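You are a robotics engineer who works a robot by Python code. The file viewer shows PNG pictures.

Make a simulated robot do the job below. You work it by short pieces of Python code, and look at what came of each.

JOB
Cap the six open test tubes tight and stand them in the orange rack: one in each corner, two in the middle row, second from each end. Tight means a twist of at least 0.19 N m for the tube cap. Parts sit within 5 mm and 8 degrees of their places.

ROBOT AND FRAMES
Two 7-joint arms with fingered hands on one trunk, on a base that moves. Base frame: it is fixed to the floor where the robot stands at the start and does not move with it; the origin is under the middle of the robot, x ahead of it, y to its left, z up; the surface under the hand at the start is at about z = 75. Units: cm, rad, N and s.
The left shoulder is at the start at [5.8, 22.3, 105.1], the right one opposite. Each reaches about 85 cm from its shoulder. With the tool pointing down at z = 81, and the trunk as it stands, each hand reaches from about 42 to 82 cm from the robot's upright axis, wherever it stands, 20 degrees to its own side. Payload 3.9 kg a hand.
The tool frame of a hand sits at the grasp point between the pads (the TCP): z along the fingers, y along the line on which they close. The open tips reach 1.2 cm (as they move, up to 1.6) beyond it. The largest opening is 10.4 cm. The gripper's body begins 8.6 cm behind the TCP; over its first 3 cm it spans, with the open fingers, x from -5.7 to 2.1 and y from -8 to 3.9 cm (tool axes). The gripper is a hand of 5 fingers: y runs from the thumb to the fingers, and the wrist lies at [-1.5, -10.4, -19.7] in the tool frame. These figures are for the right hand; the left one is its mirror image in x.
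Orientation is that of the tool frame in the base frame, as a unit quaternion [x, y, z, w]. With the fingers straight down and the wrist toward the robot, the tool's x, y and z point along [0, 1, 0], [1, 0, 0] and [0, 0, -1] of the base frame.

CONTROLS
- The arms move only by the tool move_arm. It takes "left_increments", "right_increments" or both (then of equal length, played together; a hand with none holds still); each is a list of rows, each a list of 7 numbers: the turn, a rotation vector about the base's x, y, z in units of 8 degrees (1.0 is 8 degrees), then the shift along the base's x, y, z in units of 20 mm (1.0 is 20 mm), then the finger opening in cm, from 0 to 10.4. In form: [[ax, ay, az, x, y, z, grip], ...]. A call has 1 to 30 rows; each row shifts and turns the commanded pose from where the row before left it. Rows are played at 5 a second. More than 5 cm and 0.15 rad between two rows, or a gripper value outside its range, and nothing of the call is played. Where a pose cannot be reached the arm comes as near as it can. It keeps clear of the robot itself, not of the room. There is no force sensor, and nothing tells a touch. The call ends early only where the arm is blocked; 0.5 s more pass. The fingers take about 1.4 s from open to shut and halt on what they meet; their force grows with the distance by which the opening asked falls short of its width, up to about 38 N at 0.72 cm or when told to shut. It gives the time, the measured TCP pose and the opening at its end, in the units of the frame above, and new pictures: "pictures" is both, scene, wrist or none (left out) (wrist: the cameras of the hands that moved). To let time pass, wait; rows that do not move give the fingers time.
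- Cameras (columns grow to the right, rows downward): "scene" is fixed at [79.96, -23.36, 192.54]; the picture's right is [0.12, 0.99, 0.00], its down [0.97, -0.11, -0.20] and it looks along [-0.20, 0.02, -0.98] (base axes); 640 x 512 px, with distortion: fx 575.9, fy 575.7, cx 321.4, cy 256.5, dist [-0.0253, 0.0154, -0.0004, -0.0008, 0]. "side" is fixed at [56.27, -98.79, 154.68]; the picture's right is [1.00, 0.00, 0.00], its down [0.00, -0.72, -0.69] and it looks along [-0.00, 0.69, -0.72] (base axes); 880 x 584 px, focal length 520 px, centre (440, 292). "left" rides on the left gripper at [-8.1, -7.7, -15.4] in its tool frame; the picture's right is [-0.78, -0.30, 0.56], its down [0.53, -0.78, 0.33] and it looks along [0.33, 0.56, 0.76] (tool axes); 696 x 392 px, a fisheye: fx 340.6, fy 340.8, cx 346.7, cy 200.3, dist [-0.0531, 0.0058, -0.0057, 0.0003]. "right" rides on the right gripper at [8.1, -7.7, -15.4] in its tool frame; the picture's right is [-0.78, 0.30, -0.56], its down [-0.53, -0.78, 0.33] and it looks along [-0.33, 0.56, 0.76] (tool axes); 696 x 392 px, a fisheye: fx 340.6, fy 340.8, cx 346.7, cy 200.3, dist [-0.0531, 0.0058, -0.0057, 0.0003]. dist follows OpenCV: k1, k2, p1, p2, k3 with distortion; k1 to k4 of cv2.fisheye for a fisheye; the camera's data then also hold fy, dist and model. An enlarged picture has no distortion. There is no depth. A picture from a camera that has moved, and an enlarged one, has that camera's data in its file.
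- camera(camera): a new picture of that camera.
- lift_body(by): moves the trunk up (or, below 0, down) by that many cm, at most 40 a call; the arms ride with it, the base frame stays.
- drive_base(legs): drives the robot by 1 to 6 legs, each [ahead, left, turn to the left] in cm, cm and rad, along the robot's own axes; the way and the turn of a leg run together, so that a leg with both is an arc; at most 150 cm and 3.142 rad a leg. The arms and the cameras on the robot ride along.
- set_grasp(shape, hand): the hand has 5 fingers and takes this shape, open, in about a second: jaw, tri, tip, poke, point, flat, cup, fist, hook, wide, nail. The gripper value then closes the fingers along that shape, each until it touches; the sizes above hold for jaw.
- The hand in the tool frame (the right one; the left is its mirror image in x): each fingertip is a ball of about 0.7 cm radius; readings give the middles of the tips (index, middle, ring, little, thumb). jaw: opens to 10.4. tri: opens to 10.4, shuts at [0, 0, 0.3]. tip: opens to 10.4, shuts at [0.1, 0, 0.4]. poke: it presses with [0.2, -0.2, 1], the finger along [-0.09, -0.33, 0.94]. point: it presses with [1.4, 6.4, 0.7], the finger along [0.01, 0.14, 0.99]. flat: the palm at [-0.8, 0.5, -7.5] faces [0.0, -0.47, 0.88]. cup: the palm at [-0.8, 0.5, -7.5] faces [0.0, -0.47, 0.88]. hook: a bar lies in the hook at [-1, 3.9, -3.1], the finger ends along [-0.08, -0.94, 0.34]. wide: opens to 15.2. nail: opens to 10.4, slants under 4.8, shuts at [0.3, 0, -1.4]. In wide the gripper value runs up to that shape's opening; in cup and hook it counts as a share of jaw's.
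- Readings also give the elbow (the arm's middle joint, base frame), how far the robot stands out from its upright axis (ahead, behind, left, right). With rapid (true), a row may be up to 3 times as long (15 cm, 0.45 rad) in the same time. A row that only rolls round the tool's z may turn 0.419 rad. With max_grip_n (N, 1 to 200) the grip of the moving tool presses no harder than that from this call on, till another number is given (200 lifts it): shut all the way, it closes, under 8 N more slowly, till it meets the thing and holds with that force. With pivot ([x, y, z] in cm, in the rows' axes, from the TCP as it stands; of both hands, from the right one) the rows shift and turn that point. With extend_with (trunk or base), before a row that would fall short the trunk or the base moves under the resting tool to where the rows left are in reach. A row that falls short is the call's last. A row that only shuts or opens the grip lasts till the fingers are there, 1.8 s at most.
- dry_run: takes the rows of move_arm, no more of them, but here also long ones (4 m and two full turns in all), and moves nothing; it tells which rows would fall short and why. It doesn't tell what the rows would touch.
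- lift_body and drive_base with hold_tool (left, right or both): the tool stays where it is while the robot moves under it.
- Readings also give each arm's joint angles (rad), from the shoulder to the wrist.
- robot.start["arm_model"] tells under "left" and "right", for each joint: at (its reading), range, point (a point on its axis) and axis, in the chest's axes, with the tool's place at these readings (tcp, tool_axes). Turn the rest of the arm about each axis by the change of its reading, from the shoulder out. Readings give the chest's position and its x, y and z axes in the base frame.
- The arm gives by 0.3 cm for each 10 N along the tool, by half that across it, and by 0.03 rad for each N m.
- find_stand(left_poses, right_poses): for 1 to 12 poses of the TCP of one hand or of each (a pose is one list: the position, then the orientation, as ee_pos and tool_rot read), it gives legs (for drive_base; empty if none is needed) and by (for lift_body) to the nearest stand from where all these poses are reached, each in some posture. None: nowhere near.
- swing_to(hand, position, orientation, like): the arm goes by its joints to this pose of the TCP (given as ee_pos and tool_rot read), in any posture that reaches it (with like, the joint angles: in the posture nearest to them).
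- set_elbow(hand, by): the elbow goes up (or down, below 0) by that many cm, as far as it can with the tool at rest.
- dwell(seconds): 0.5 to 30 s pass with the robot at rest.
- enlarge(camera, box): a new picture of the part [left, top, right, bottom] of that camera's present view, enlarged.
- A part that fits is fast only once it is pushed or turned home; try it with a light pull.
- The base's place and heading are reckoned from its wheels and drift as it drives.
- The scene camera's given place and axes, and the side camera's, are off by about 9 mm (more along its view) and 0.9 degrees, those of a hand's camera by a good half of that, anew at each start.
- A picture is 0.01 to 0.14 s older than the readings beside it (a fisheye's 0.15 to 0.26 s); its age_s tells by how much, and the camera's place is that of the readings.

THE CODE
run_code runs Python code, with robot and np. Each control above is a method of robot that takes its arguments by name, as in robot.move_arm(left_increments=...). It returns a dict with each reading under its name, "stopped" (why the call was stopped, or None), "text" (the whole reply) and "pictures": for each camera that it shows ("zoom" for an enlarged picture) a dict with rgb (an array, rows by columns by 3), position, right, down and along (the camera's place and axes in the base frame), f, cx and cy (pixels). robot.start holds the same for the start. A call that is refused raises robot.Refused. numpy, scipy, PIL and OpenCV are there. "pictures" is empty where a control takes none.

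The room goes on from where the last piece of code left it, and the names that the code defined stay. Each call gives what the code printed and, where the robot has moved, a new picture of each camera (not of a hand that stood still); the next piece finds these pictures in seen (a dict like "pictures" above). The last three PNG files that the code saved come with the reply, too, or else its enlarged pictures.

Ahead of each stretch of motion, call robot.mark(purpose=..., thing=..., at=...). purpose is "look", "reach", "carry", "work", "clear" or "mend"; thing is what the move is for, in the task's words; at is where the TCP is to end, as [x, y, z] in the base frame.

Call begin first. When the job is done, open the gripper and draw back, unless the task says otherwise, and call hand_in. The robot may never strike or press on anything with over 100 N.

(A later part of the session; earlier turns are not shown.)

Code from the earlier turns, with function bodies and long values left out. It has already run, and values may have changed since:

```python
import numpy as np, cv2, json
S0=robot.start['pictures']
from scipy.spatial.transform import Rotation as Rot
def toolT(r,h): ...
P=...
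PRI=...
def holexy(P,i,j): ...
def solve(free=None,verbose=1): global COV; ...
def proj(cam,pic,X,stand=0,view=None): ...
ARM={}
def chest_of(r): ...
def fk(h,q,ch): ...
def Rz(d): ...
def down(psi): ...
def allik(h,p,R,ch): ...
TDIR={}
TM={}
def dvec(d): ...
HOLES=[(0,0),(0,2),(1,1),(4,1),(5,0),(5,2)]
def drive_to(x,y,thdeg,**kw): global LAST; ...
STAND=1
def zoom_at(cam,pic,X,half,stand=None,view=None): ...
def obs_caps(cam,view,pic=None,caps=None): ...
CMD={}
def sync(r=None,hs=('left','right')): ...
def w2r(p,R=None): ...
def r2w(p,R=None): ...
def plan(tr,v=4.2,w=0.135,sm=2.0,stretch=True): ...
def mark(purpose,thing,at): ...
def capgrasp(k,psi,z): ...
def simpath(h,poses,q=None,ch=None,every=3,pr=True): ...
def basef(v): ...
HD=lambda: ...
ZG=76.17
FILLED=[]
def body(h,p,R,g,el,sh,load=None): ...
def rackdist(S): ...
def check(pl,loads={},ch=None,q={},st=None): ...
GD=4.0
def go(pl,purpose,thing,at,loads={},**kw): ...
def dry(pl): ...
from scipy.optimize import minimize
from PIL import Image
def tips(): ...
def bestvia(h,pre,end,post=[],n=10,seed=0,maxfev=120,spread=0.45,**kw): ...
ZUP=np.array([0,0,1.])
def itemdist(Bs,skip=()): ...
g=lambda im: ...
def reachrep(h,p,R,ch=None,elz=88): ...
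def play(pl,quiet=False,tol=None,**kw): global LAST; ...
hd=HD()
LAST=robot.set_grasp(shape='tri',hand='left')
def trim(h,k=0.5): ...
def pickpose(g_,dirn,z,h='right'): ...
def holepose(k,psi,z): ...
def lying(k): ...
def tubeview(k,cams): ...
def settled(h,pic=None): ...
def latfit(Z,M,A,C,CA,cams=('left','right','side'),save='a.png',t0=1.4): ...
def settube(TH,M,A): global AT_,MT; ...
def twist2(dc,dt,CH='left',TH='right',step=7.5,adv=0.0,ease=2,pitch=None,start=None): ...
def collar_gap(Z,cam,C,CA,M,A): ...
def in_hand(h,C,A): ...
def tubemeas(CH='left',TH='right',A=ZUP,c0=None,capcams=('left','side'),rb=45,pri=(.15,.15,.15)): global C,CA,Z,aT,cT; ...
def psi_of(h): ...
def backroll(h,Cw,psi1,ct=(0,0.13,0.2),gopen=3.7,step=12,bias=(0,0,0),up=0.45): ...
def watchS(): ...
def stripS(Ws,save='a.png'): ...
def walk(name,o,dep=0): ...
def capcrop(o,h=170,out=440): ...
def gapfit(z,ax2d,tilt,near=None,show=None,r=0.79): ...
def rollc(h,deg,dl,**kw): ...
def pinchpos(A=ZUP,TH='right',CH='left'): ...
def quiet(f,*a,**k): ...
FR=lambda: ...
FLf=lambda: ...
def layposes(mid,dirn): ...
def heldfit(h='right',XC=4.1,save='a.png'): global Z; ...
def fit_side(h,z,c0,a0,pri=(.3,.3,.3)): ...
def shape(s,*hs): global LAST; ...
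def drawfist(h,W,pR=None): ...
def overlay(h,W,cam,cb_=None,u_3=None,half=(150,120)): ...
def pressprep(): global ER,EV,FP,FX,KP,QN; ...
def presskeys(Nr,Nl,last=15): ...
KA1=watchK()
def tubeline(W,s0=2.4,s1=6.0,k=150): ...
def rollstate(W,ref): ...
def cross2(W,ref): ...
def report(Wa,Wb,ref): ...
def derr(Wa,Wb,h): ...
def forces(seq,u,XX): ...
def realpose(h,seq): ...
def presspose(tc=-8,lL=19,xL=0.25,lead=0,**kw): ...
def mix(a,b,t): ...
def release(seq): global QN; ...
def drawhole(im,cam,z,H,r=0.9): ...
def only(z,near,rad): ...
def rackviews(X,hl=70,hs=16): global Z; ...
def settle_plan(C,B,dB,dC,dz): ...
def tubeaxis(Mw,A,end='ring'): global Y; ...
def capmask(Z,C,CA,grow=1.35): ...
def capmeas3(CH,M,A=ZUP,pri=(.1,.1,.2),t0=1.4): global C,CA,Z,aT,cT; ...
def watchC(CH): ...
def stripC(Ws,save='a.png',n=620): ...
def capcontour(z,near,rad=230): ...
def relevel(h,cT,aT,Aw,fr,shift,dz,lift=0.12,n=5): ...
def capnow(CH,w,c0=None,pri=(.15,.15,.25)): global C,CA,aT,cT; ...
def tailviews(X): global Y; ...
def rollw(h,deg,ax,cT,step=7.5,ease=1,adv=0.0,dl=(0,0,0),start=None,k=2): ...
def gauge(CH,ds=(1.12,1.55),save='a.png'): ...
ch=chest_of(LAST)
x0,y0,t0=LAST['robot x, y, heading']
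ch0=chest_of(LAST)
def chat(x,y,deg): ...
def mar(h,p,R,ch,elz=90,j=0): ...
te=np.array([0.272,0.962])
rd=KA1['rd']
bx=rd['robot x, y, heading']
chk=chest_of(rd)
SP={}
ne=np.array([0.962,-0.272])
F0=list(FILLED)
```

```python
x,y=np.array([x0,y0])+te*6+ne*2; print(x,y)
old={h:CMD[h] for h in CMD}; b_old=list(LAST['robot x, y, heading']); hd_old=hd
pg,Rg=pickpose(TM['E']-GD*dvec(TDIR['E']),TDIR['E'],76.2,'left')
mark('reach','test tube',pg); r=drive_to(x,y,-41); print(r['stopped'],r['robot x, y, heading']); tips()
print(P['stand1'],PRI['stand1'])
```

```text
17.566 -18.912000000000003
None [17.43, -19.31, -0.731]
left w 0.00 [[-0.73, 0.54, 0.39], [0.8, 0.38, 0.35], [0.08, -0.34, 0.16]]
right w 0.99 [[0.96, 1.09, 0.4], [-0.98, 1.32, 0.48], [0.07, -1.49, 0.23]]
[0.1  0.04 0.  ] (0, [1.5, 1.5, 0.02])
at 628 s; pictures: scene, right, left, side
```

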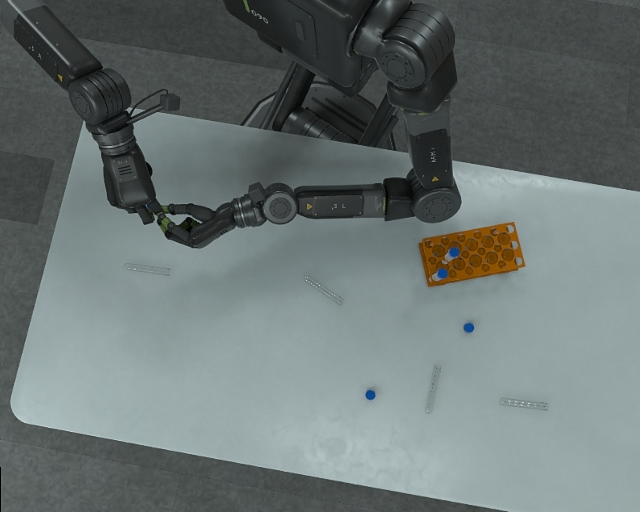

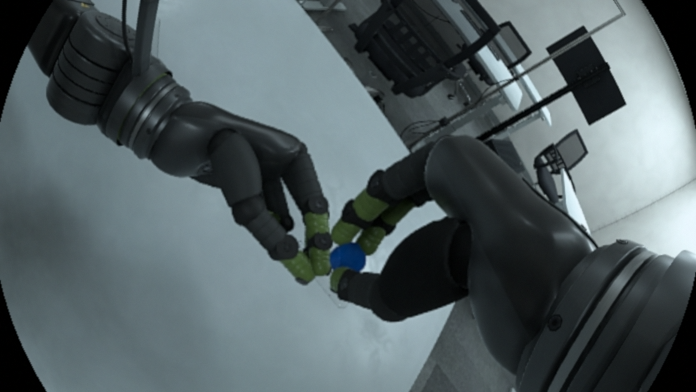

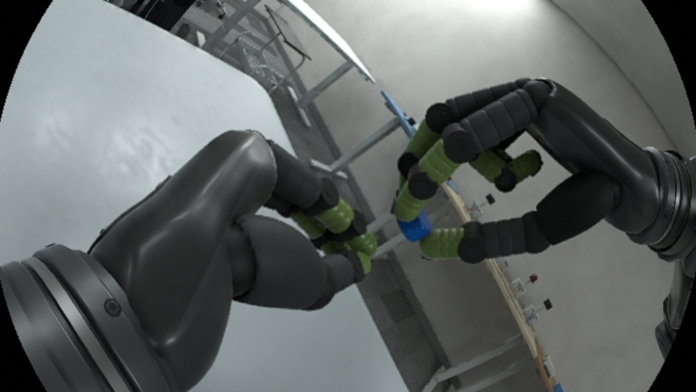

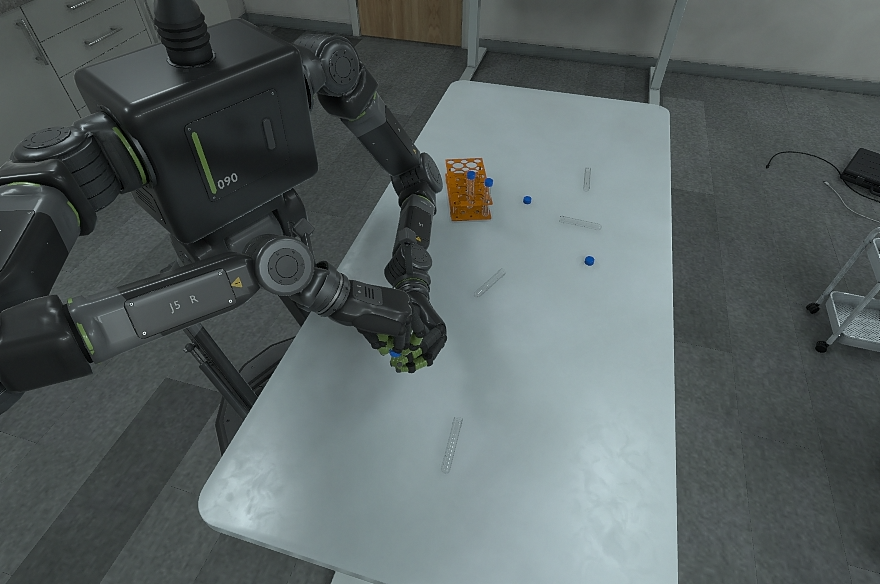

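```python
def newstand(b_old):
    global STAND,hd,ch
    b=LAST['robot x, y, heading']; Q=Rz(np.degrees(b[2]-b_old[2])); o=STAND; STAND+=1; P['stand%d'%STAND]=P['stand%d'%o].copy(); PRI['stand%d'%STAND]=(P['stand%d'%o].copy(),[1.0,1.0,0.02])
    for h in CMD: p,R=CMD[h]; CMD[h]=(np.array([b[0],b[1],0])+Q@(p-[b_old[0],b_old[1],0]),Q@R); print(h,'cmd-read',CMD[h][0]-toolT(LAST,h)[0])
    hd=HD(); ch=chest_of(LAST)
newstand(b_old); print(hd)
pg,Rg=pickpose(TM['E']-GD*dvec(TDIR['E']),TDIR['E'],76.2,'left'); print(pg,reachrep('left',pg,Rg),reachrep('left',pg+ZUP*3,Rg))
pl_,Rl_=CMD['left']
wl=bestvia('left',[(pl_-Rl_[:,2]*4,Rl_,1.5,2.5),(basef([50,18,90]),down(hd+0)@Rot.from_euler('y',0).as_matrix(),3.0)],(pg+ZUP*6+(pl_-pg)*[0.05,0.05,0],Rg,3.1),post=[(pg+ZUP*2.5,Rg,3.0,3)],n=4,elz=90,maxfev=60)
pl=plan({'left':wl}); Bs=check(pl); itemdist(Bs,skip=('E',)); d=dry(pl); L=simpath('left',pl['left'],every=2)
```

```text
left cmd-read [-0.22 -0.7  -0.04]
right cmd-read [-0.29 -0.49 -0.02]
-41.883214824063174
[87.23 -2.22 76.2 ]  [00 m 0.52 q [ 0.97  1.12 -1.09  0.56  2.18 -1.48 -1.95] el [ 63.   8. 105.]] [01 m 0.52 q [ 0.97  1.12 -1.09  0.56 -0.96  1.48  1.19] el [ 63.   8. 105.]]  [00 m 0.54 q [ 1.08  1.2  -1.26  0.66  2.27 -1.46 -1.9 ] el [ 63.  10. 107.]] [01 m 0.62 q [ 1.38  1.2  -1.87  0.66 -0.53  1.39  1.15] el [ 64.   9. 110.]]
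[4.3, 5.4, 5.7, 6.1]
left via [-0.2  -0.07 -0.13  0.89  0.5  -0.23] cost 4.15
left: arm-table 3.5 hand-table 2.5 rack 1.3(row 5) joint margin 0.35(j5) maxdq 0.23 ikerr 0.000 end q [ 1.27  1.2  -1.68  0.65  2.51 -1.41 -1.97] elbow [ 64.   9. 109.]
left-right clearance [ 2.1  2.2  2.2  2.6  3.4  4.5  5.8  7.1  8.4  9.7 11.  12.4 11.7 10.7  9.7  9.1 10.  12.  14.  15.8 17.6 19.4 21.  22.5 24.  25.9 29.  31.7 31.7 31.7 31.7 31.7 31.7 31.7 31.7 31.7 31.7 31.7]
left to loose parts 7.1 (row 31)
right to loose parts 17.8 (row 0)
rows 37 | every row is in reach
left 0 [ 0.3   0.49 -0.84  1.91 -0.53 -0.21  2.58] el [50.  1. 85.] err 0.000 dq 0.03
left 2 [ 0.27  0.53 -0.81  1.94 -0.52 -0.19  2.6 ] el [50.  2. 86.] err 0.000 dq 0.03
left 4 [ 0.33  0.68 -0.86  2.   -0.46 -0.23  2.61] el [54.  5. 89.] err 0.000 dq 0.10
left 6 [ 0.71  0.9  -1.19  2.09 -0.17 -0.41  2.48] el [61.  5. 97.] err 0.000 dq 0.20
left 8 [ 1.09  1.   -1.48  2.13  0.19 -0.53  2.22] el [ 65.   4. 104.] err 0.000 dq 0.19
left 10 [ 1.39  1.01 -1.67  2.13  0.53 -0.67  1.91] el [ 66.   3. 109.] err 0.000 dq 0.16
left 12 [ 1.58  0.97 -1.76  2.11  0.75 -0.85  1.66] el [ 67.   1. 112.] err 0.000 dq 0.12
left 14 [ 1.7   0.9  -1.82  2.06  0.87 -1.04  1.47] el [ 67.  -1. 115.] err 0.000 dq 0.09
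left 16 [ 1.77  0.88 -1.87  1.97  1.04 -1.1   1.2 ] el [ 67.  -1. 116.] err 0.000 dq 0.16
left 18 [ 1.79  0.91 -1.88  1.81  1.39 -1.08  0.75] el [ 67.  -0. 117.] err 0.000 dq 0.23
left 20 [ 1.75  0.89 -1.87  1.61  1.67 -1.19  0.33] el [ 67.  -1. 116.] err 0.000 dq 0.20
left 22 [ 1.7   0.83 -1.88  1.38  1.83 -1.38 -0.01] el [ 67.  -3. 115.] err 0.000 dq 0.16
left 24 [ 1.64  0.73 -1.9   1.14  1.92 -1.58 -0.3 ] el [ 67.  -6. 113.] err 0.000 dq 0.14
left 26 [ 1.62  0.81 -1.9   1.12  1.91 -1.58 -0.52] el [ 67.  -4. 113.] err 0.000 dq 0.10
left 28 [ 1.61  1.04 -1.84  1.25  1.91 -1.42 -0.76] el [ 66.   4. 113.] err 0.000 dq 0.13
left 30 [ 1.56  1.22 -1.77  1.24  2.01 -1.31 -1.09] el [ 64.   9. 112.] err 0.000 dq 0.18
left 32 [ 1.45  1.32 -1.71  1.1   2.25 -1.27 -1.54] el [ 63.  12. 112.] err 0.000 dq 0.23
left 34 [ 1.35  1.29 -1.68  0.87  2.45 -1.34 -1.85] el [ 63.  12. 111.] err 0.000 dq 0.11
left 36 [ 1.28  1.21 -1.68  0.69  2.51 -1.39 -1.95] el [ 64.  10. 109.] err 0.000 dq 0.09
left 37 [ 1.27  1.2  -1.68  0.65  2.51 -1.41 -1.97] el [ 64.   9. 109.] err 0.000 dq 0.03
at 628 s; pictures: scene, side
```

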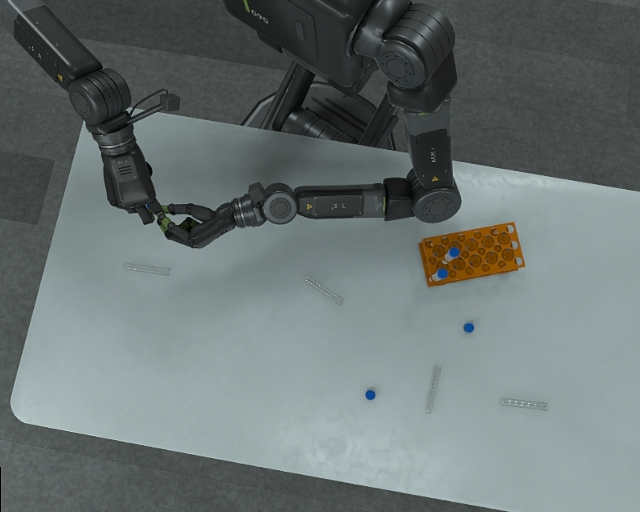

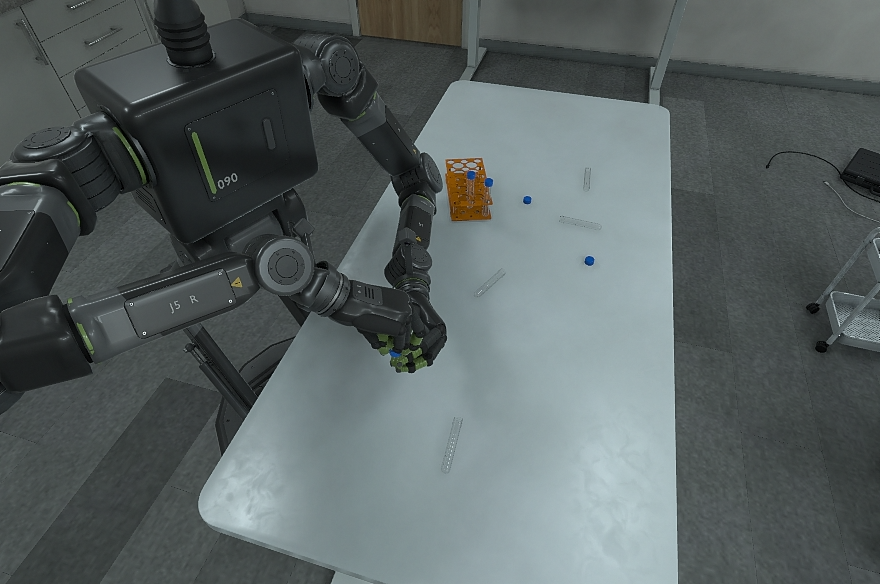

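```python
sync(); pl_,Rl_=CMD['left']; best=[]
def pitched(R,f): return Rot.from_rotvec(Rot.from_matrix(down(hd+10)@R.T).as_rotvec()*f).as_matrix()@R
for back,f1,up,xy2 in [(3,0.35,0.5,(44,8)),(4,0.4,1,(42,10)),(2,0.4,0,(44,8)),(3,0.5,0,(46,10)),(3,0.3,1.0,(40,8))]:
    wl=[(pl_-Rl_[:,2]*back+ZUP*up,pitched(Rl_,f1),1.5),(basef([*xy2,89]),pitched(Rl_,0.9),2.5),(basef([50,34,88]),down(hd-28),3.0),(pg+ZUP*6.5+(pl_-pg)*[0.04,0.04,0],Rg,3.1),(pg+ZUP*2.5,Rg,3.0,3)]
    pl=plan({'left':wl}); print(back,f1,up,xy2,len(pl['left'])); Bs=check(pl); best.append(wl)
```

```text
3 0.35 0.5 (44, 8) 29
left: arm-table 3.7 hand-table 2.5 rack 0.7(row 2) joint margin 0.27(j4) maxdq 0.36 ikerr 0.000 end q [ 1.18  1.2  -1.49  0.65  2.41 -1.43 -1.94] elbow [ 64.   9. 108.]
left-right clearance [ 2.1  2.1  1.9  1.8  1.9  2.2  2.8  3.7  4.7  4.4  3.7  3.3  4.9  8.2 11.5 15.3 19.4 23.8 28.6 31.4 31.4 31.4 31.4 31.4 31.4 31.4 31.4 31.4 31.4]
4 0.4 1 (42, 10) 29
left: arm-table 3.7 hand-table 2.5 rack 0.7(row 2) joint margin 0.22(j4) maxdq 0.36 ikerr 0.000 end q [ 1.17  1.2  -1.48  0.65  2.4  -1.43 -1.94] elbow [ 64.  10. 108.]
left-right clearance [ 2.1  2.   1.8  1.7  1.8  2.   2.6  3.8  5.1  5.2  4.4  3.9  5.2  8.9 12.9 16.3 20.2 24.3 29.  31.4 31.4 31.4 31.4 31.4 31.4 31.4 31.4 31.4 31.4]
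2 0.4 0 (44, 8) 29
left: arm-table 3.7 hand-table 2.5 rack 0.7(row 3) joint margin 0.29(j4) maxdq 0.36 ikerr 0.000 end q [ 1.17  1.2  -1.47  0.65  2.4  -1.43 -1.94] elbow [ 64.  10. 108.]
left-right clearance [ 2.1  2.1  2.   2.   1.9  2.   2.3  3.   4.1  3.9  3.4  3.2  4.8  8.1 11.3 15.1 19.3 23.7 28.4 31.4 31.4 31.4 31.4 31.4 31.4 31.4 31.4 31.4 31.4]
3 0.5 0 (46, 10) 29
left: arm-table 3.7 hand-table 2.5 rack 0.6(row 3) joint margin 0.30(j4) maxdq 0.36 ikerr 0.000 end q [ 1.17  1.2  -1.48  0.65  2.4  -1.43 -1.94] elbow [ 64.  10. 108.]
left-right clearance [ 2.1  2.1  2.1  2.   2.   2.1  2.1  2.6  3.8  4.7  4.9  4.5  5.1  7.9 11.5 15.6 20.  24.6 29.4 31.4 31.4 31.4 31.4 31.4 31.4 31.4 31.4 31.4 31.4]
3 0.3 1.0 (40, 8) 30
left: arm-table 3.7 hand-table 2.5 rack 0.7(row 2) joint margin 0.19(j4) maxdq 0.35 ikerr 0.000 end q [ 1.17  1.2  -1.46  0.65  2.39 -1.43 -1.94] elbow [ 64.  10. 108.]
left-right clearance [ 2.1  2.   1.8  1.6  1.6  2.   2.7  3.7  4.7  4.   2.8  1.7  2.5  5.9 10.2 14.4 17.6 21.3 25.3 29.8 31.4 31.4 31.4 31.4 31.4 31.4 31.4 31.4 31.4 31.4]
at 628 s; pictures: none, as the robot has not moved
```

```python
pr_,Rr_=CMD['right']; shL=ch[0]+ch[1]@ARM['left']['pt'][1]
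PW=pr_+ZUP*7+dvec(hd-90)*5; wr=[(PW,Rr_,0.0,5)]
def mk(x): return [(pl_+x[:3]*5,Rot.from_rotvec(x[3:6]).as_matrix()@Rl_,1.5),(basef([46,10,90]+x[6:9]*5),pitched(Rl_,0.9),2.5),(basef([51,34,88]),down(hd-28),3.0),(pg+ZUP*6.5+(pl_-pg)*[0.04,0.04,0],Rg,3.1),(pg+ZUP*2.5,Rg,3.0,3)]
def cost(x):
    ps=plan({'left':mk(x)})['left'][:16]; L=simpath('left',ps,None,ch,pr=False); rk=[rackdist(np.vstack(body('left',*p,l[1],shL))) for p,l in zip(ps,L)]
    mg=min(np.minimum(l[0]-ARM['left']['lo'],ARM['left']['hi']-l[0]).min() for l in L)
    return sum(max(0,4.5-r_)**2 for r_ in rk[1:])*0.3+0.3*(x[:3]**2).sum()+1.0*(x[3:6]**2).sum()+0.2*(x[6:]**2).sum()+10*max(0,0.25-mg)+2*max(0,x[2]*5-6)+3*max(0,(x[:3]*5)@Rl_[:,2]+1)
r_=minimize(cost,np.r_[-Rl_[:,2]*0.5+[0,0,0.6],0,0,0,0,0,0],method='Powell',options=dict(maxfev=350,xtol=0.05,ftol=0.02)); print(r_.x.round(2),r_.fun)
wl=mk(r_.x); pl=plan({'left':wl,'right':wr},stretch=False); Bs=check(pl); L=simpath('left',pl['left'][:12],every=1); print([round(rackdist(np.vstack(x)),1) for x in Bs['left']])
```

```text
[ 0.35  1.23 -0.29 -0.62 -0.15 -0.01 -0.13  0.17  0.08] 1.2713772372606533
left: arm-table -5.0 hand-table -6.1 rack 2.7(row 0) joint margin 0.23(j4) maxdq 0.37 ikerr 0.000 end q [ 1.23  1.2  -1.6   0.65  2.47 -1.42 -1.96] elbow [ 64.   9. 108.]
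right: arm-table 32.2 hand-table 17.0 rack 51.0(row 0) joint margin 0.39(j4) maxdq 0.06 ikerr 0.000 end q [ 1.86  0.89 -1.67  2.12  1.35 -0.88  0.47] elbow [  5. -70. 119.]
left-right clearance [ 2.1  2.5  3.8  6.1  8.7 11.4 13.3 13.9 14.  14.2 14.4 14.6 14.9 15.2 15.6 16.  16.2 14.  11.8  9.5  8.9 11.4 15.5 19.9 24.3 29.  33.6 33.6 33.6 33.6 33.6 33.6 33.6 33.6 33.6 33.6 33.6]
left 0 [ 0.28  0.5  -0.83  1.93 -0.52 -0.22  2.59] el [50.  1. 86.] err 0.000 dq 0.01
left 1 [ 0.23  0.47 -0.77  1.91 -0.57 -0.15  2.59] el [48.  2. 85.] err 0.000 dq 0.07
left 2 [ 0.1   0.36 -0.6   1.85 -0.67  0.08  2.55] el [43.  2. 83.] err 0.000 dq 0.22
left 3 [-0.    0.21 -0.42  1.76 -0.68  0.36  2.43] el [38.  0. 82.] err 0.000 dq 0.28
left 4 [-0.03  0.12 -0.31  1.65 -0.63  0.6   2.31] el [36. -1. 81.] err 0.000 dq 0.24
left 5 [-0.01  0.06 -0.24  1.53 -0.57  0.81  2.22] el [35. -3. 81.] err 0.000 dq 0.21
left 6 [-0.01  0.06 -0.22  1.5  -0.56  0.88  2.19] el [35. -3. 81.] err 0.000 dq 0.07
left 7 [-0.03  0.12 -0.23  1.6  -0.61  0.77  2.23] el [36. -1. 81.] err 0.000 dq 0.11
left 8 [-0.04  0.22 -0.27  1.72 -0.68  0.6   2.3 ] el [38.  2. 82.] err 0.000 dq 0.17
left 9 [-0.03  0.36 -0.34  1.83 -0.76  0.41  2.41] el [41.  4. 83.] err 0.000 dq 0.19
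left 10 [ 0.03  0.54 -0.46  1.94 -0.82  0.18  2.54] el [46.  7. 85.] err 0.000 dq 0.22
left 11 [ 0.2   0.77 -0.71  2.03 -0.8  -0.08  2.64] el [53.  9. 90.] err 0.000 dq 0.27
[np.float64(2.7), np.float64(3.6), np.float64(7.6), np.float64(12.1), np.float64(13.9), np.float64(14.7), np.float64(14.3), np.float64(12.7), np.float64(10.6), np.float64(8.1), np.float64(5.5), np.float64(3.9), np.float64(4.3), np.float64(7.4), np.float64(10.0), np.float64(12.0), np.float64(13.6), np.float64(14.9), np.float64(16.2), np.float64(17.6), np.float64(18.7), np.float64(19.1), np.float64(19.6), np.float64(20.2), np.float64(20.6), np.float64(20.4), np.float64(20.0), np.float64(19.4), np.float64(18.3), np.float64(16.0), np.float64(15.2), np.float64(15.9), np.float64(17.0), np.float64(17.0), np.float64(17.0), np.float64(16.8), np.float64(16.6)]
at 628 s; pictures: none, as the robot has not moved
```

```python
best=[]
for up,fw,f1,rt in [(7,0,0.0,0),(9,0,0.0,2),(9,-3,0.1,3),(10,0,0.1,0),(8,3,0.1,3)]:
    wl=[(pl_+ZUP*up+dvec(hd)*fw+dvec(hd-90)*rt-Rl_[:,2]*2,pitched(Rl_,f1),1.5),(basef([47,11,95]),pitched(Rl_,0.8),2.5),(basef([51,34,89]),down(hd-28),3.0),(pg+ZUP*6.5+(pl_-pg)*[0.04,0.04,0],Rg,3.1),(pg+ZUP*2.5,Rg,3.0,3)]
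    PW=pr_+ZUP*(up+1)+dvec(hd-90)*(rt+6); wr=[(PW,Rr_,0.0,3)]
    pl=plan({'left':wl,'right':wr},stretch=False); print(up,fw,f1,rt,len(pl['left'])); Bs=check(pl); print([float(round(rackdist(np.vstack(x)),1)) for x in Bs['left']][:12]); best.append(pl)
```

```text
7 0 0.0 0 29
left: arm-table 3.7 hand-table 2.5 rack 0.2(row 3) joint margin 0.25(j4) maxdq 0.35 ikerr 0.000 end q [ 1.19  1.2  -1.52  0.65  2.42 -1.42 -1.95] elbow [ 64.   9. 108.]
right: arm-table 32.2 hand-table 17.0 rack 51.0(row 0) joint margin 0.39(j4) maxdq 0.12 ikerr 0.000 end q [ 1.89  0.92 -1.66  2.12  1.4  -0.89  0.42] elbow [  4. -70. 119.]
left-right clearance [ 2.1  1.8  1.7  4.4  7.4  9.3 10.4 11.6 12.8 14.  13.7 12.3 12.  14.  17.7 21.6 25.7 29.8 33.6 33.6 33.6 33.6 33.6 33.6 33.6 33.6 33.6 33.6 33.6]
[2.7, 2.3, 1.6, 0.2, 2.2, 5.7, 8.8, 11.4, 13.5, 15.3, 16.8, 18.2]
9 0 0.0 2 30
left: arm-table 3.7 hand-table 2.5 rack 0.5(row 3) joint margin 0.24(j4) maxdq 0.34 ikerr 0.000 end q [ 1.18  1.2  -1.49  0.65  2.41 -1.43 -1.94] elbow [ 64.   9. 108.]
right: arm-table 32.2 hand-table 17.0 rack 51.0(row 0) joint margin 0.39(j4) maxdq 0.15 ikerr 0.000 end q [ 1.92  0.97 -1.64  2.11  1.5  -0.92  0.33] elbow [  2. -70. 120.]
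left-right clearance [ 2.1  1.9  1.6  3.6  6.9  9.3 10.8 12.2 13.7 15.2 15.2 14.  13.2 14.5 18.  21.9 26.  30.1 33.6 33.6 33.6 33.6 33.6 33.6 33.6 33.6 33.6 33.6 33.6 33.6]
[2.7, 2.3, 1.9, 0.5, 1.4, 4.4, 7.4, 10.1, 12.4, 14.3, 15.9, 17.3]
9 -3 0.1 3 29
left: arm-table 3.7 hand-table 2.5 rack 0.7(row 3) joint margin 0.17(j4) maxdq 0.34 ikerr 0.000 end q [ 1.12  1.2  -1.38  0.65  2.34 -1.44 -1.93] elbow [ 64.  10. 107.]
right: arm-table 32.2 hand-table 17.0 rack 51.0(row 0) joint margin 0.38(j4) maxdq 0.15 ikerr 0.000 end q [ 1.93  1.   -1.64  2.11  1.52 -0.92  0.29] elbow [  1. -70. 119.]
left-right clearance [ 2.1  1.8  1.6  3.2  6.5  9.4 11.1 12.9 14.7 15.9 14.8 14.  15.2 18.6 22.5 26.5 30.6 33.6 33.6 33.6 33.6 33.6 33.6 33.6 33.6 33.6 33.6 33.6 33.6]
[2.7, 2.2, 1.0, 0.7, 2.5, 5.1, 7.7, 10.1, 12.2, 14.0, 15.4, 16.7]
10 0 0.1 0 29
left: arm-table 3.7 hand-table 2.5 rack 0.5(row 2) joint margin 0.22(j4) maxdq 0.35 ikerr 0.000 end q [ 1.18  1.2  -1.49  0.65  2.41 -1.43 -1.94] elbow [ 64.   9. 108.]
right: arm-table 32.2 hand-table 17.0 rack 51.0(row 0) joint margin 0.40(j4) maxdq 0.15 ikerr 0.000 end q [ 1.94  0.91 -1.62  2.1   1.49 -0.94  0.39] elbow [  4. -70. 120.]
left-right clearance [ 2.1  2.1  2.2  4.1  6.8  8.9 10.4 11.9 13.5 13.6 12.4 11.3 12.1 15.3 19.2 23.2 27.3 31.6 33.6 33.6 33.6 33.6 33.6 33.6 33.6 33.6 33.6 33.6 33.6]
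[2.7, 2.1, 0.5, 1.4, 4.6, 7.6, 10.3, 12.5, 14.4, 15.9, 17.2, 18.4]
8 3 0.1 3 29
left: arm-table 3.7 hand-table 2.5 rack 1.0(row 2) joint margin 0.30(j4) maxdq 0.35 ikerr 0.000 end q [ 1.2   1.2  -1.54  0.65  2.44 -1.42 -1.95] elbow [ 64.   9. 108.]
right: arm-table 32.2 hand-table 17.0 rack 51.0(row 0) joint margin 0.38(j4) maxdq 0.15 ikerr 0.000 end q [ 1.91  1.   -1.66  2.12  1.49 -0.9   0.3 ] elbow [  1. -70. 119.]
left-right clearance [ 2.1  2.   2.   3.7  7.2 10.  11.7 13.4 15.1 15.  14.3 14.2 16.1 19.8 23.7 27.8 31.9 33.6 33.6 33.6 33.6 33.6 33.6 33.6 33.6 33.6 33.6 33.6 33.6]
[2.7, 2.0, 1.0, 2.7, 5.1, 7.9, 10.7, 13.1, 15.1, 16.9, 18.3, 19.4]
at 628 s; pictures: none, as the robot has not moved
```

```python
best=[]
for up,fw,f1,rt,w2 in [(1,8,0.3,0,(55,10,91)),(2,10,0.4,-3,(56,14,91)),(0,6,0.3,2,(54,8,90)),(2,12,0.5,-4,(57,18,91))]:
    wl=[(pl_+ZUP*up+dvec(hd)*fw+dvec(hd-90)*rt,pitched(Rl_,f1),1.5),(basef(w2),pitched(Rl_,0.9),2.5),(basef([54,35,88]),down(hd-30),3.0),(pg+ZUP*6.5+(pl_-pg)*[0.04,0.04,0],Rg,3.1),(pg+ZUP*2.5,Rg,3.0,3)]
    PW=pr_+ZUP*5+dvec(hd-110)*10; wr=[(PW,Rr_,0.0,3)]
    pl=plan({'left':wl,'right':wr},stretch=False); print(up,fw,f1,rt,len(pl['left'])); Bs=check(pl); print([float(round(rackdist(np.vstack(x)),1)) for x in Bs['left']][:12]); best.append(pl)
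```

```text
1 8 0.3 0 29
left: arm-table 3.7 hand-table 2.5 rack 1.0(row 2) joint margin 0.34(j5) maxdq 0.38 ikerr 0.000 end q [ 1.27  1.2  -1.68  0.65  2.52 -1.41 -1.97] elbow [ 64.   9. 109.]
right: arm-table 32.2 hand-table 17.0 rack 51.0(row 0) joint margin 0.25(j4) maxdq 0.12 ikerr 0.000 end q [ 1.85  1.08 -1.71  2.26  1.33 -0.85  0.41] elbow [ -1. -70. 117.]
left-right clearance [ 2.1  2.7  4.8  8.4 11.5 12.  11.8 11.6 11.3 11.1 10.8 10.9 12.7 16.6 21.1 25.8 30.6 33.6 33.6 33.6 33.6 33.6 33.6 33.6 33.6 33.6 33.6 33.6 33.6]
[2.7, 2.0, 1.0, 2.9, 6.1, 9.5, 12.6, 15.3, 17.7, 19.8, 21.6, 23.1]
2 10 0.4 -3 29
left: arm-table 3.7 hand-table 2.5 rack 0.7(row 2) joint margin 0.32(j5) maxdq 0.38 ikerr 0.000 end q [ 1.29  1.2  -1.73  0.65  2.54 -1.4  -1.98] elbow [ 64.   9. 109.]
right: arm-table 32.2 hand-table 17.0 rack 51.0(row 0) joint margin 0.25(j4) maxdq 0.12 ikerr 0.000 end q [ 1.85  1.08 -1.71  2.26  1.33 -0.85  0.41] elbow [ -1. -70. 117.]
left-right clearance [ 2.1  2.7  4.9  9.  12.6 13.7 13.3 13.5 13.8 14.  14.2 14.5 16.3 19.9 24.1 28.6 33.3 33.6 33.6 33.6 33.6 33.6 33.6 33.6 33.6 33.6 33.6 33.6 33.6]
[2.7, 2.0, 0.7, 2.8, 6.1, 10.0, 13.6, 16.3, 18.6, 20.5, 22.1, 23.4]
0 6 0.3 2 30
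left: arm-table 3.7 hand-table 2.5 rack 1.2(row 2) joint margin 0.39(j5) maxdq 0.35 ikerr 0.000 end q [ 1.23  1.2  -1.6   0.65  2.47 -1.42 -1.96] elbow [ 64.   9. 108.]
right: arm-table 32.2 hand-table 17.0 rack 51.0(row 0) joint margin 0.25(j4) maxdq 0.12 ikerr 0.000 end q [ 1.85  1.08 -1.71  2.26  1.33 -0.85  0.41] elbow [ -1. -70. 117.]
left-right clearance [ 2.1  2.7  4.7  7.7 10.1 10.   9.6  9.3  9.   8.7  8.4  8.5 10.4 14.4 18.8 23.5 28.3 33.1 33.6 33.6 33.6 33.6 33.6 33.6 33.6 33.6 33.6 33.6 33.6 33.6]
[2.7, 2.1, 1.2, 2.7, 5.1, 8.0, 10.7, 13.3, 15.7, 17.8, 19.7, 21.2]
2 12 0.5 -4 29
left: arm-table 3.7 hand-table 2.5 rack 0.7(row 2) joint margin 0.32(j5) maxdq 0.35 ikerr 0.000 end q [ 1.29  1.2  -1.73  0.65  2.54 -1.4  -1.98] elbow [ 64.   9. 109.]
right: arm-table 32.2 hand-table 17.0 rack 51.0(row 0) joint margin 0.25(j4) maxdq 0.12 ikerr 0.000 end q [ 1.85  1.08 -1.71  2.26  1.33 -0.85  0.41] elbow [ -1. -70. 117.]
left-right clearance [ 2.1  2.7  5.   9.1 12.7 13.8 12.8 12.8 13.9 15.3 16.6 17.9 19.9 22.9 26.3 30.  33.6 33.6 33.6 33.6 33.6 33.6 33.6 33.6 33.6 33.6 33.6 33.6 33.6]
[2.7, 2.0, 0.7, 2.6, 5.8, 9.6, 13.5, 16.7, 19.0, 20.7, 22.2, 23.2]
at 628 s; pictures: none, as the robot has not moved
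```

```python
def elbowclear(h,ps,q=None,fine=3):
    pp=[]
    for a_,b_ in zip(ps[:-1],ps[1:]): pp+=[mix(a_,b_,t) for t in np.arange(fine)/fine]
    L=simpath(h,pp,q,ch,pr=False); T=np.vstack([np.c_[np.tile(holexy(P,*HOLES[n]),(4,1)),[85,83.5,82,80.5]] for n in FILLED]); out=[]
    for l in L:
        pc,Rc,ps_,axs=fk(h,l[0],ch); e=ps_[3]; a=axs[3]; d=T-e; al=np.abs(d@a); rad=np.linalg.norm(np.cross(d,a),axis=1); out.append((np.hypot(np.maximum(al-5.5,0),np.maximum(rad-5.0,0))-1.1).min())
    return np.array(out)
best=[]
for ah,up,fw,f1,w2 in [(0,0,6,0.3,(54,8,90)),(6,1,3,0.25,(54,4,91)),(9,2,2,0.25,(54,2,92))]:
    wl=[(pl_+ZUP*up+dvec(hd)*fw+Rl_[:,2]*ah,pitched(Rl_,f1),1.5),(basef(w2),pitched(Rl_,0.85),2.5),(basef([54,33,88]),down(hd-30),3.0),(pg+ZUP*6.5+(pl_-pg)*[0.04,0.04,0],Rg,3.1),(pg+ZUP*2.5,Rg,3.0,3)]
    PW=pr_+ZUP*5+dvec(hd-100)*(10+ah*0.7); wr=[(PW,Rr_,0.0,3)]
    pl=plan({'left':wl,'right':wr},stretch=False); print(ah,up,fw,f1,len(pl['left'])); Bs=check(pl); print(elbowclear('left',pl['left'][:7]).round(1)); best.append(pl)
```

```text
0 0 6 0.3 29
left: arm-table 3.7 hand-table 2.5 rack 0.9(row 2) joint margin 0.37(j5) maxdq 0.35 ikerr 0.000 end q [ 1.25  1.2  -1.64  0.65  2.49 -1.41 -1.97] elbow [ 64.   9. 109.]
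right: arm-table 32.2 hand-table 17.0 rack 51.0(row 0) joint margin 0.31(j4) maxdq 0.12 ikerr 0.000 end q [ 1.85  1.06 -1.71  2.2   1.37 -0.84  0.35] elbow [ -0. -70. 117.]
left-right clearance [ 2.1  2.7  4.9  8.3 11.2 12.6 11.9 11.3 10.7 10.2  9.6 10.6 13.9 18.3 22.8 27.5 32.2 33.6 33.6 33.6 33.6 33.6 33.6 33.6 33.6 33.6 33.6 33.6 33.6]
[4.2 3.7 3.1 2.6 1.9 2.2 2.5 2.7 2.8 2.9 3.  3.8 4.3 4.9 5.9 7.  8.1 9.2]
6 1 3 0.25 30
left: arm-table 3.7 hand-table 2.5 rack 1.9(row 2) joint margin 0.42(j7) maxdq 0.32 ikerr 0.000 end q [ 1.19  1.2  -1.51  0.65  2.42 -1.43 -1.95] elbow [ 64.   9. 108.]
right: arm-table 32.2 hand-table 17.0 rack 51.0(row 0) joint margin 0.30(j4) maxdq 0.16 ikerr 0.000 end q [ 1.86  1.2  -1.72  2.21  1.47 -0.83  0.18] elbow [ -5. -69. 117.]
left-right clearance [ 2.1  2.5  3.9  5.7  8.4 11.  11.6 11.1 10.7 10.3 10.  10.8 13.8 18.  22.3 26.8 31.3 33.6 33.6 33.6 33.6 33.6 33.6 33.6 33.6 33.6 33.6 33.6 33.6 33.6]
[4.2 3.7 3.2 2.8 2.3 2.7 3.3 4.  4.7 5.4 5.8 6.3 6.7 6.7 7.1 7.6 8.2 8.9]
9 2 2 0.25 31
left: arm-table 3.7 hand-table 2.5 rack 2.0(row 1) joint margin 0.42(j7) maxdq 0.30 ikerr 0.000 end q [ 1.16  1.2  -1.45  0.65  2.39 -1.43 -1.94] elbow [ 64.  10. 108.]
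right: arm-table 32.2 hand-table 17.0 rack 51.0(row 0) joint margin 0.30(j4) maxdq 0.16 ikerr 0.000 end q [ 1.86  1.27 -1.72  2.21  1.53 -0.83  0.09] elbow [ -7. -68. 116.]
left-right clearance [ 2.1  2.3  3.2  3.8  5.7  9.1 11.1 10.8 10.6 10.4 10.2 11.1 14.  18.1 22.4 26.7 31.2 33.6 33.6 33.6 33.6 33.6 33.6 33.6 33.6 33.6 33.6 33.6 33.6 33.6 33.6]
[ 4.2  3.7  3.3  2.9  2.5  3.1  3.8  4.8  5.8  6.7  7.4  8.1  8.8  8.9  9.1  9.6  9.9 10.4]
at 628 s; pictures: none, as the robot has not moved
```

```python
sc=robot.camera(camera='scene')['pictures']['scene']; print('elbow px',proj('scene',sc,r2w(np.array(LAST['left_elbow'])),STAND))
pl=best[1]; go(pl,'reach','test tube',pg); tips(); trim('left',0.5); trim('right',0.5)
o=obs_caps('left','v_E1'); solve(free=['stand%d'%STAND,'v_E1'] if 'v_E1' in P else ['stand%d'%STAND],verbose=0); print(P['stand2'],[k for k in P if 'E1' in k])
p_,R_=settled('left'); m,b,u=lying('E'); print('left real',p_,'mouth in tool',R_.T@(m-p_),'tail',R_.T@(b-p_)); tubeview('E',('left','side'))
```

```text
elbow px [[432.26 192.14]]
rows 29 | every row is in reach
left t=634.4 pos [87.32 -2.14 78.69] err [ 0.09  0.08 -0.01] rot err [0. 0. 0.] grip 3.04
right t=634.4 pos [ 37.46 -60.44  98.12] err [ 0.22  0.15 -0.15] rot err [-0.  0.  0.] grip 0.98
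left w 3.04 [[-0.91, 2.18, 0.46], [0.85, 2.29, 0.33], [-0.03, -2.25, 0.28]]
right w 0.98 [[0.96, 1.09, 0.4], [-0.97, 1.4, 0.35], [0.07, -1.49, 0.23]]
left cap 6 shift px [-4.31  0.29] area ratio 0.943 used
cost 334.3475247414157 n 363
[0.08 0.06 0.  ] ['v_left_v_E1']
left real [87.28 -1.67 78.58] mouth in tool [-3.83  0.15  2.78] tail [5.17 0.22 2.74]
at 634 s; pictures: scene, right, left, side, a.png
```

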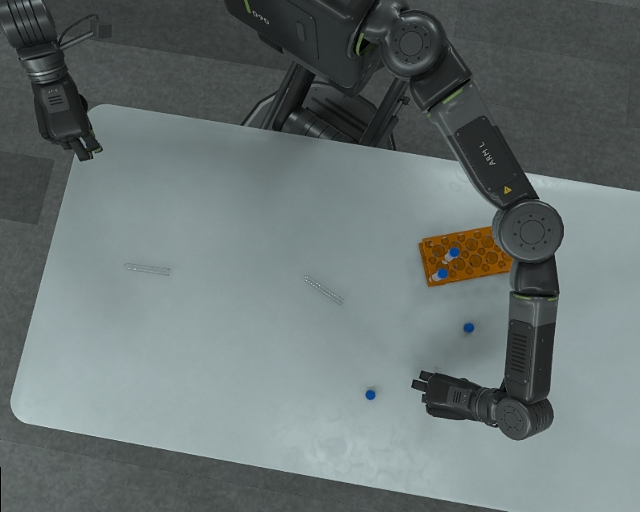

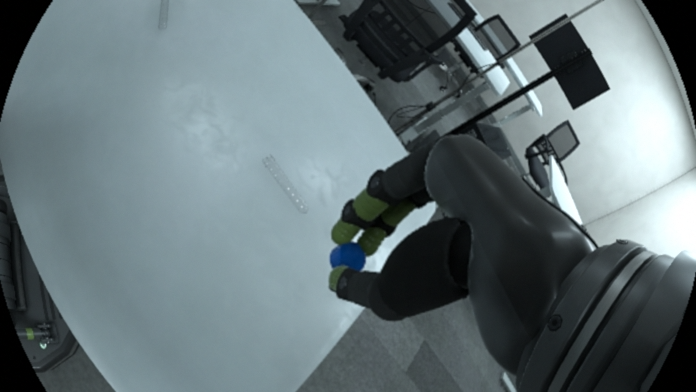

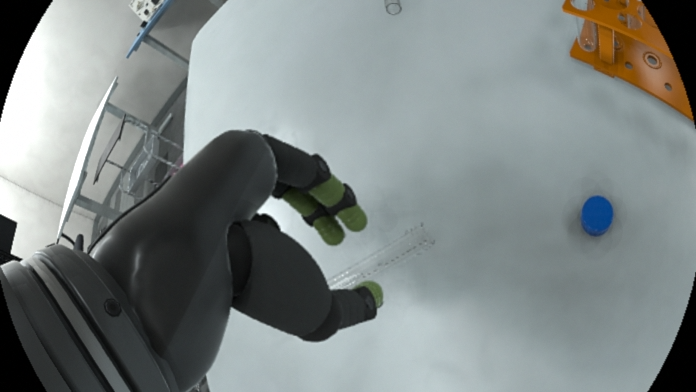

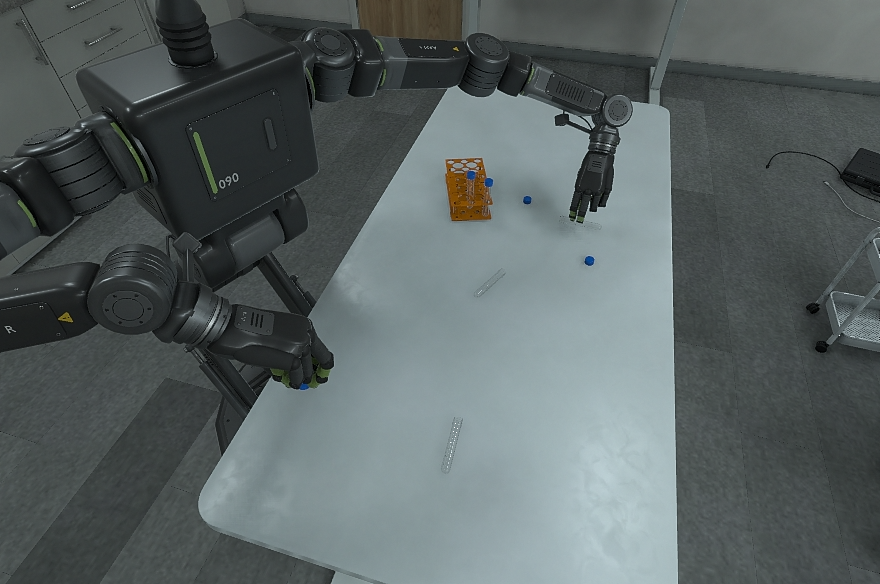

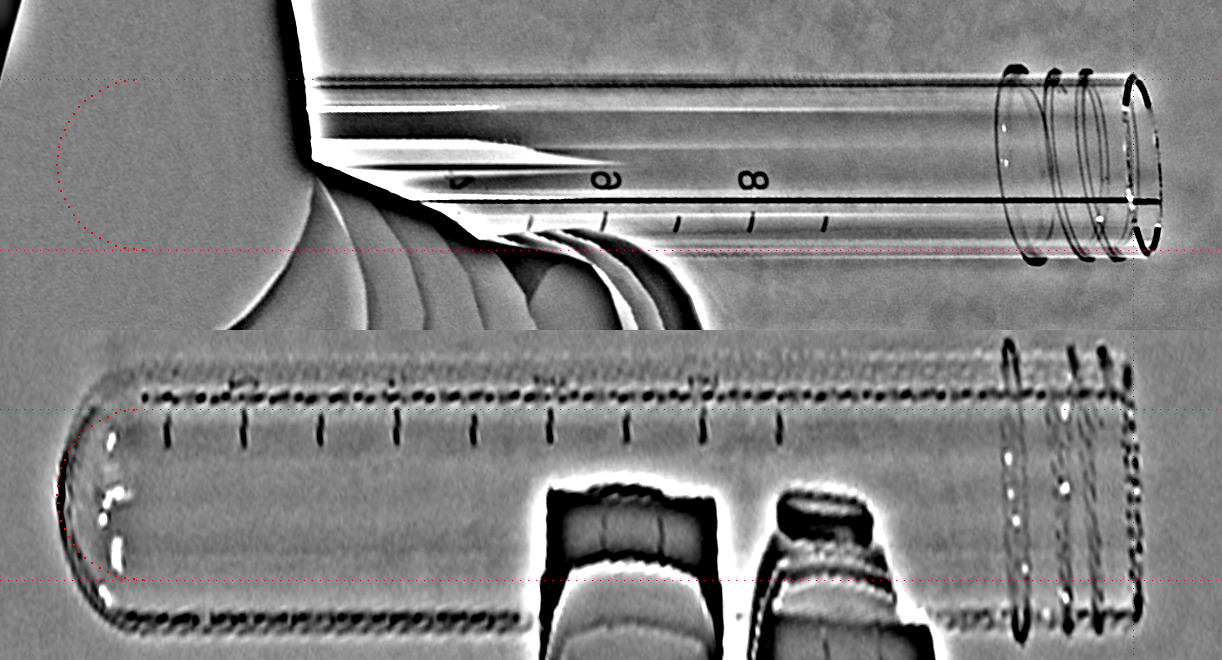

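```python
p,R=CMD['left']; q=p+R@[0.0,0.18,0]-ZUP*(p_[2]-76.36)
mark('reach','test tube',q); play({'left':[(p,R,3.0),(q+ZUP*1.2,R,3.0),(q+ZUP*0.4,R,2.9),(q,R,2.7),(q,R,2.7)]})
p_,R_=settled('left'); print('left real',p_,Rot.from_matrix(R_@down(TDIR['E']+90).T).as_rotvec(), 'mouth in tool',R_.T@(m-p_),'tail',R_.T@(b-p_)); tips()
zl=zoom_at('left',robot.camera(camera='left')['pictures']['left'],p_,70); zs=zoom_at('side',S0['side'],p_,18)
Image.fromarray(np.hstack([g(zl['rgb'])[56:640],g(zs['rgb'])])).save('a.png')
```

```text
left t=635.5 pos [87.26 -2.16 76.54] err [0.05 0.19 0.06] rot err [0. 0. 0.] grip 2.58
left real [87.36 -1.99 76.49] [-0.01  0.01  0.01] mouth in tool [-4.02 -0.09  0.69] tail [ 4.98 -0.03  0.65]
left w 2.58 [[-0.81, 1.96, 0.39], [0.93, 2.12, 0.43], [-0.01, -2.22, 0.17]]
right w 0.98 [[0.96, 1.09, 0.4], [-0.97, 1.4, 0.35], [0.07, -1.49, 0.23]]
at 636 s; pictures: scene, left, side, a.png
```

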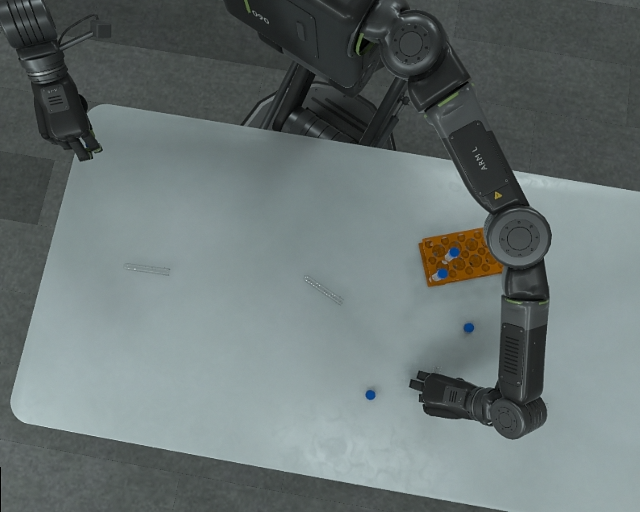

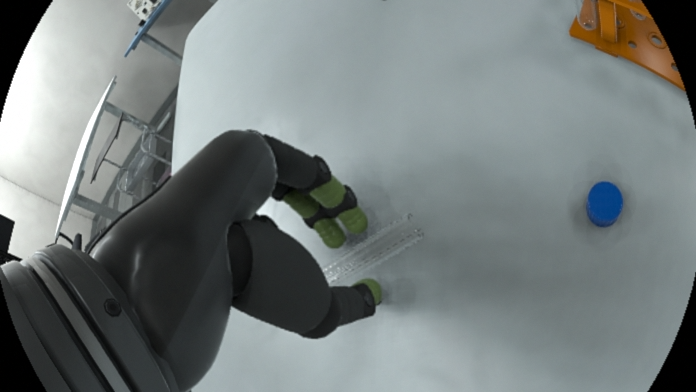

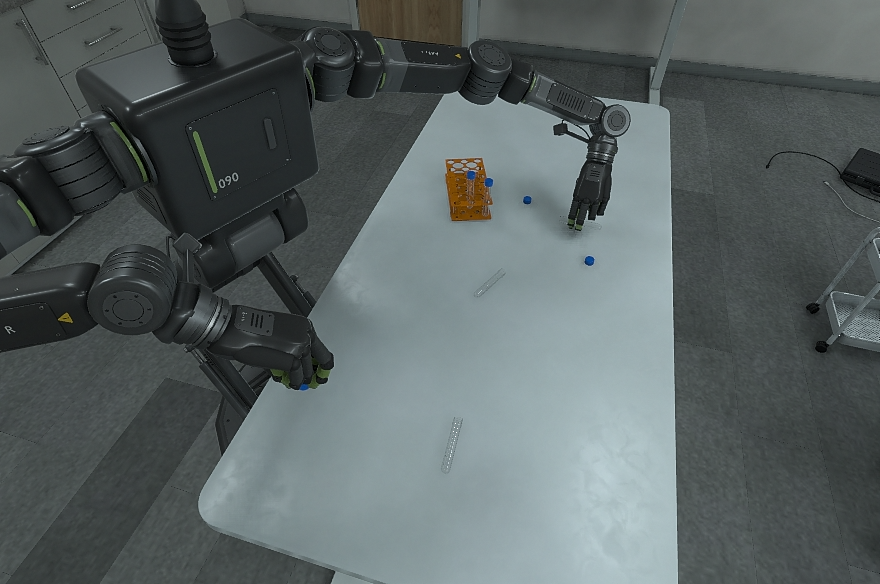

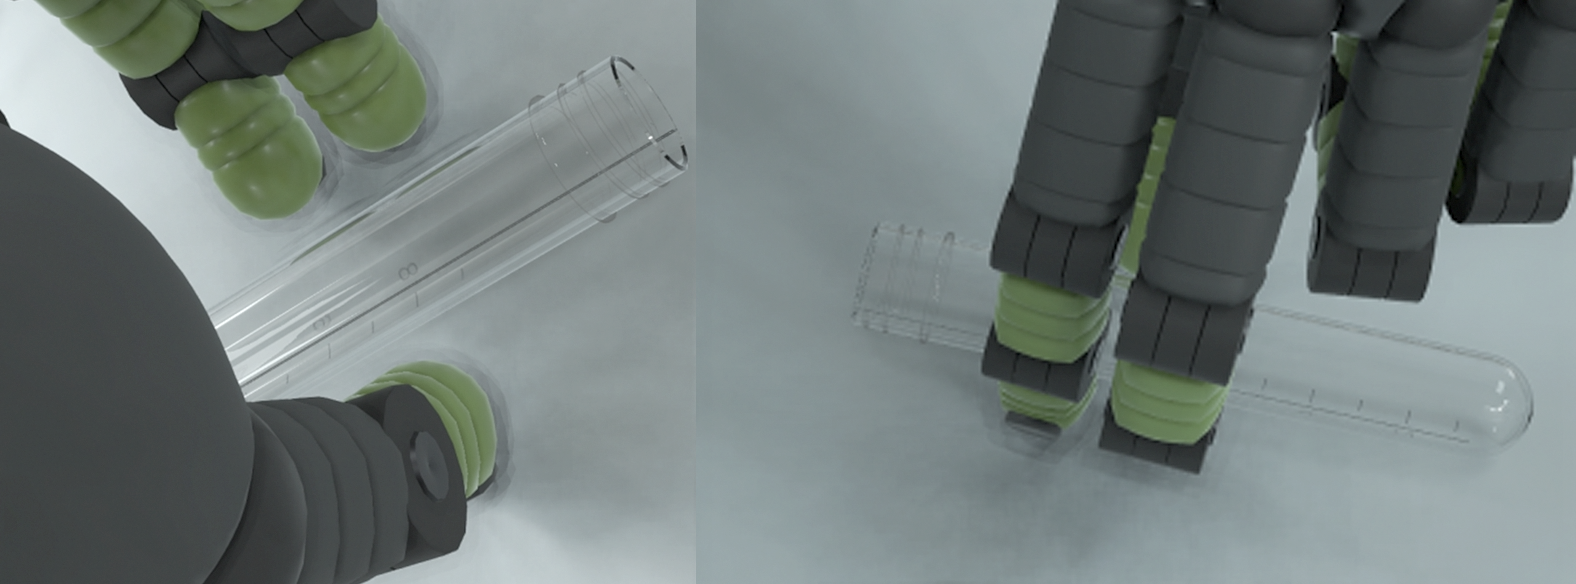

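```python
p,R=CMD['left']; q=p-ZUP*0.2
play({'left':[(p,R,2.7),(q,R,2.4),(q,R,0.0)]},max_grip_n=8); tips()
p_,R_=settled('left'); print('left real',p_,'mouth in tool',R_.T@(m-p_),'tail',R_.T@(b-p_))
zl=zoom_at('left',robot.camera(camera='left')['pictures']['left'],p_,70); zs=zoom_at('side',S0['side'],p_,18)
Image.fromarray(np.hstack([g(zl['rgb'])[56:640],g(zs['rgb'])])).save('a.png')
```

```text
left t=636.8 pos [87.32 -2.28 76.24] err [ 0.11  0.07 -0.04] rot err [0. 0. 0.] grip 1.01
left w 1.01 [[-0.91, 1.39, 0.37], [0.74, 1.27, 0.4], [0.01, -1.3, 0.29]]
right w 0.98 [[0.96, 1.09, 0.4], [-0.97, 1.4, 0.35], [0.07, -1.49, 0.23]]
left real [87.36 -2.04 76.31] mouth in tool [-4.04 -0.14  0.51] tail [ 4.96 -0.07  0.46]
at 637 s; pictures: scene, left, side, a.png
```

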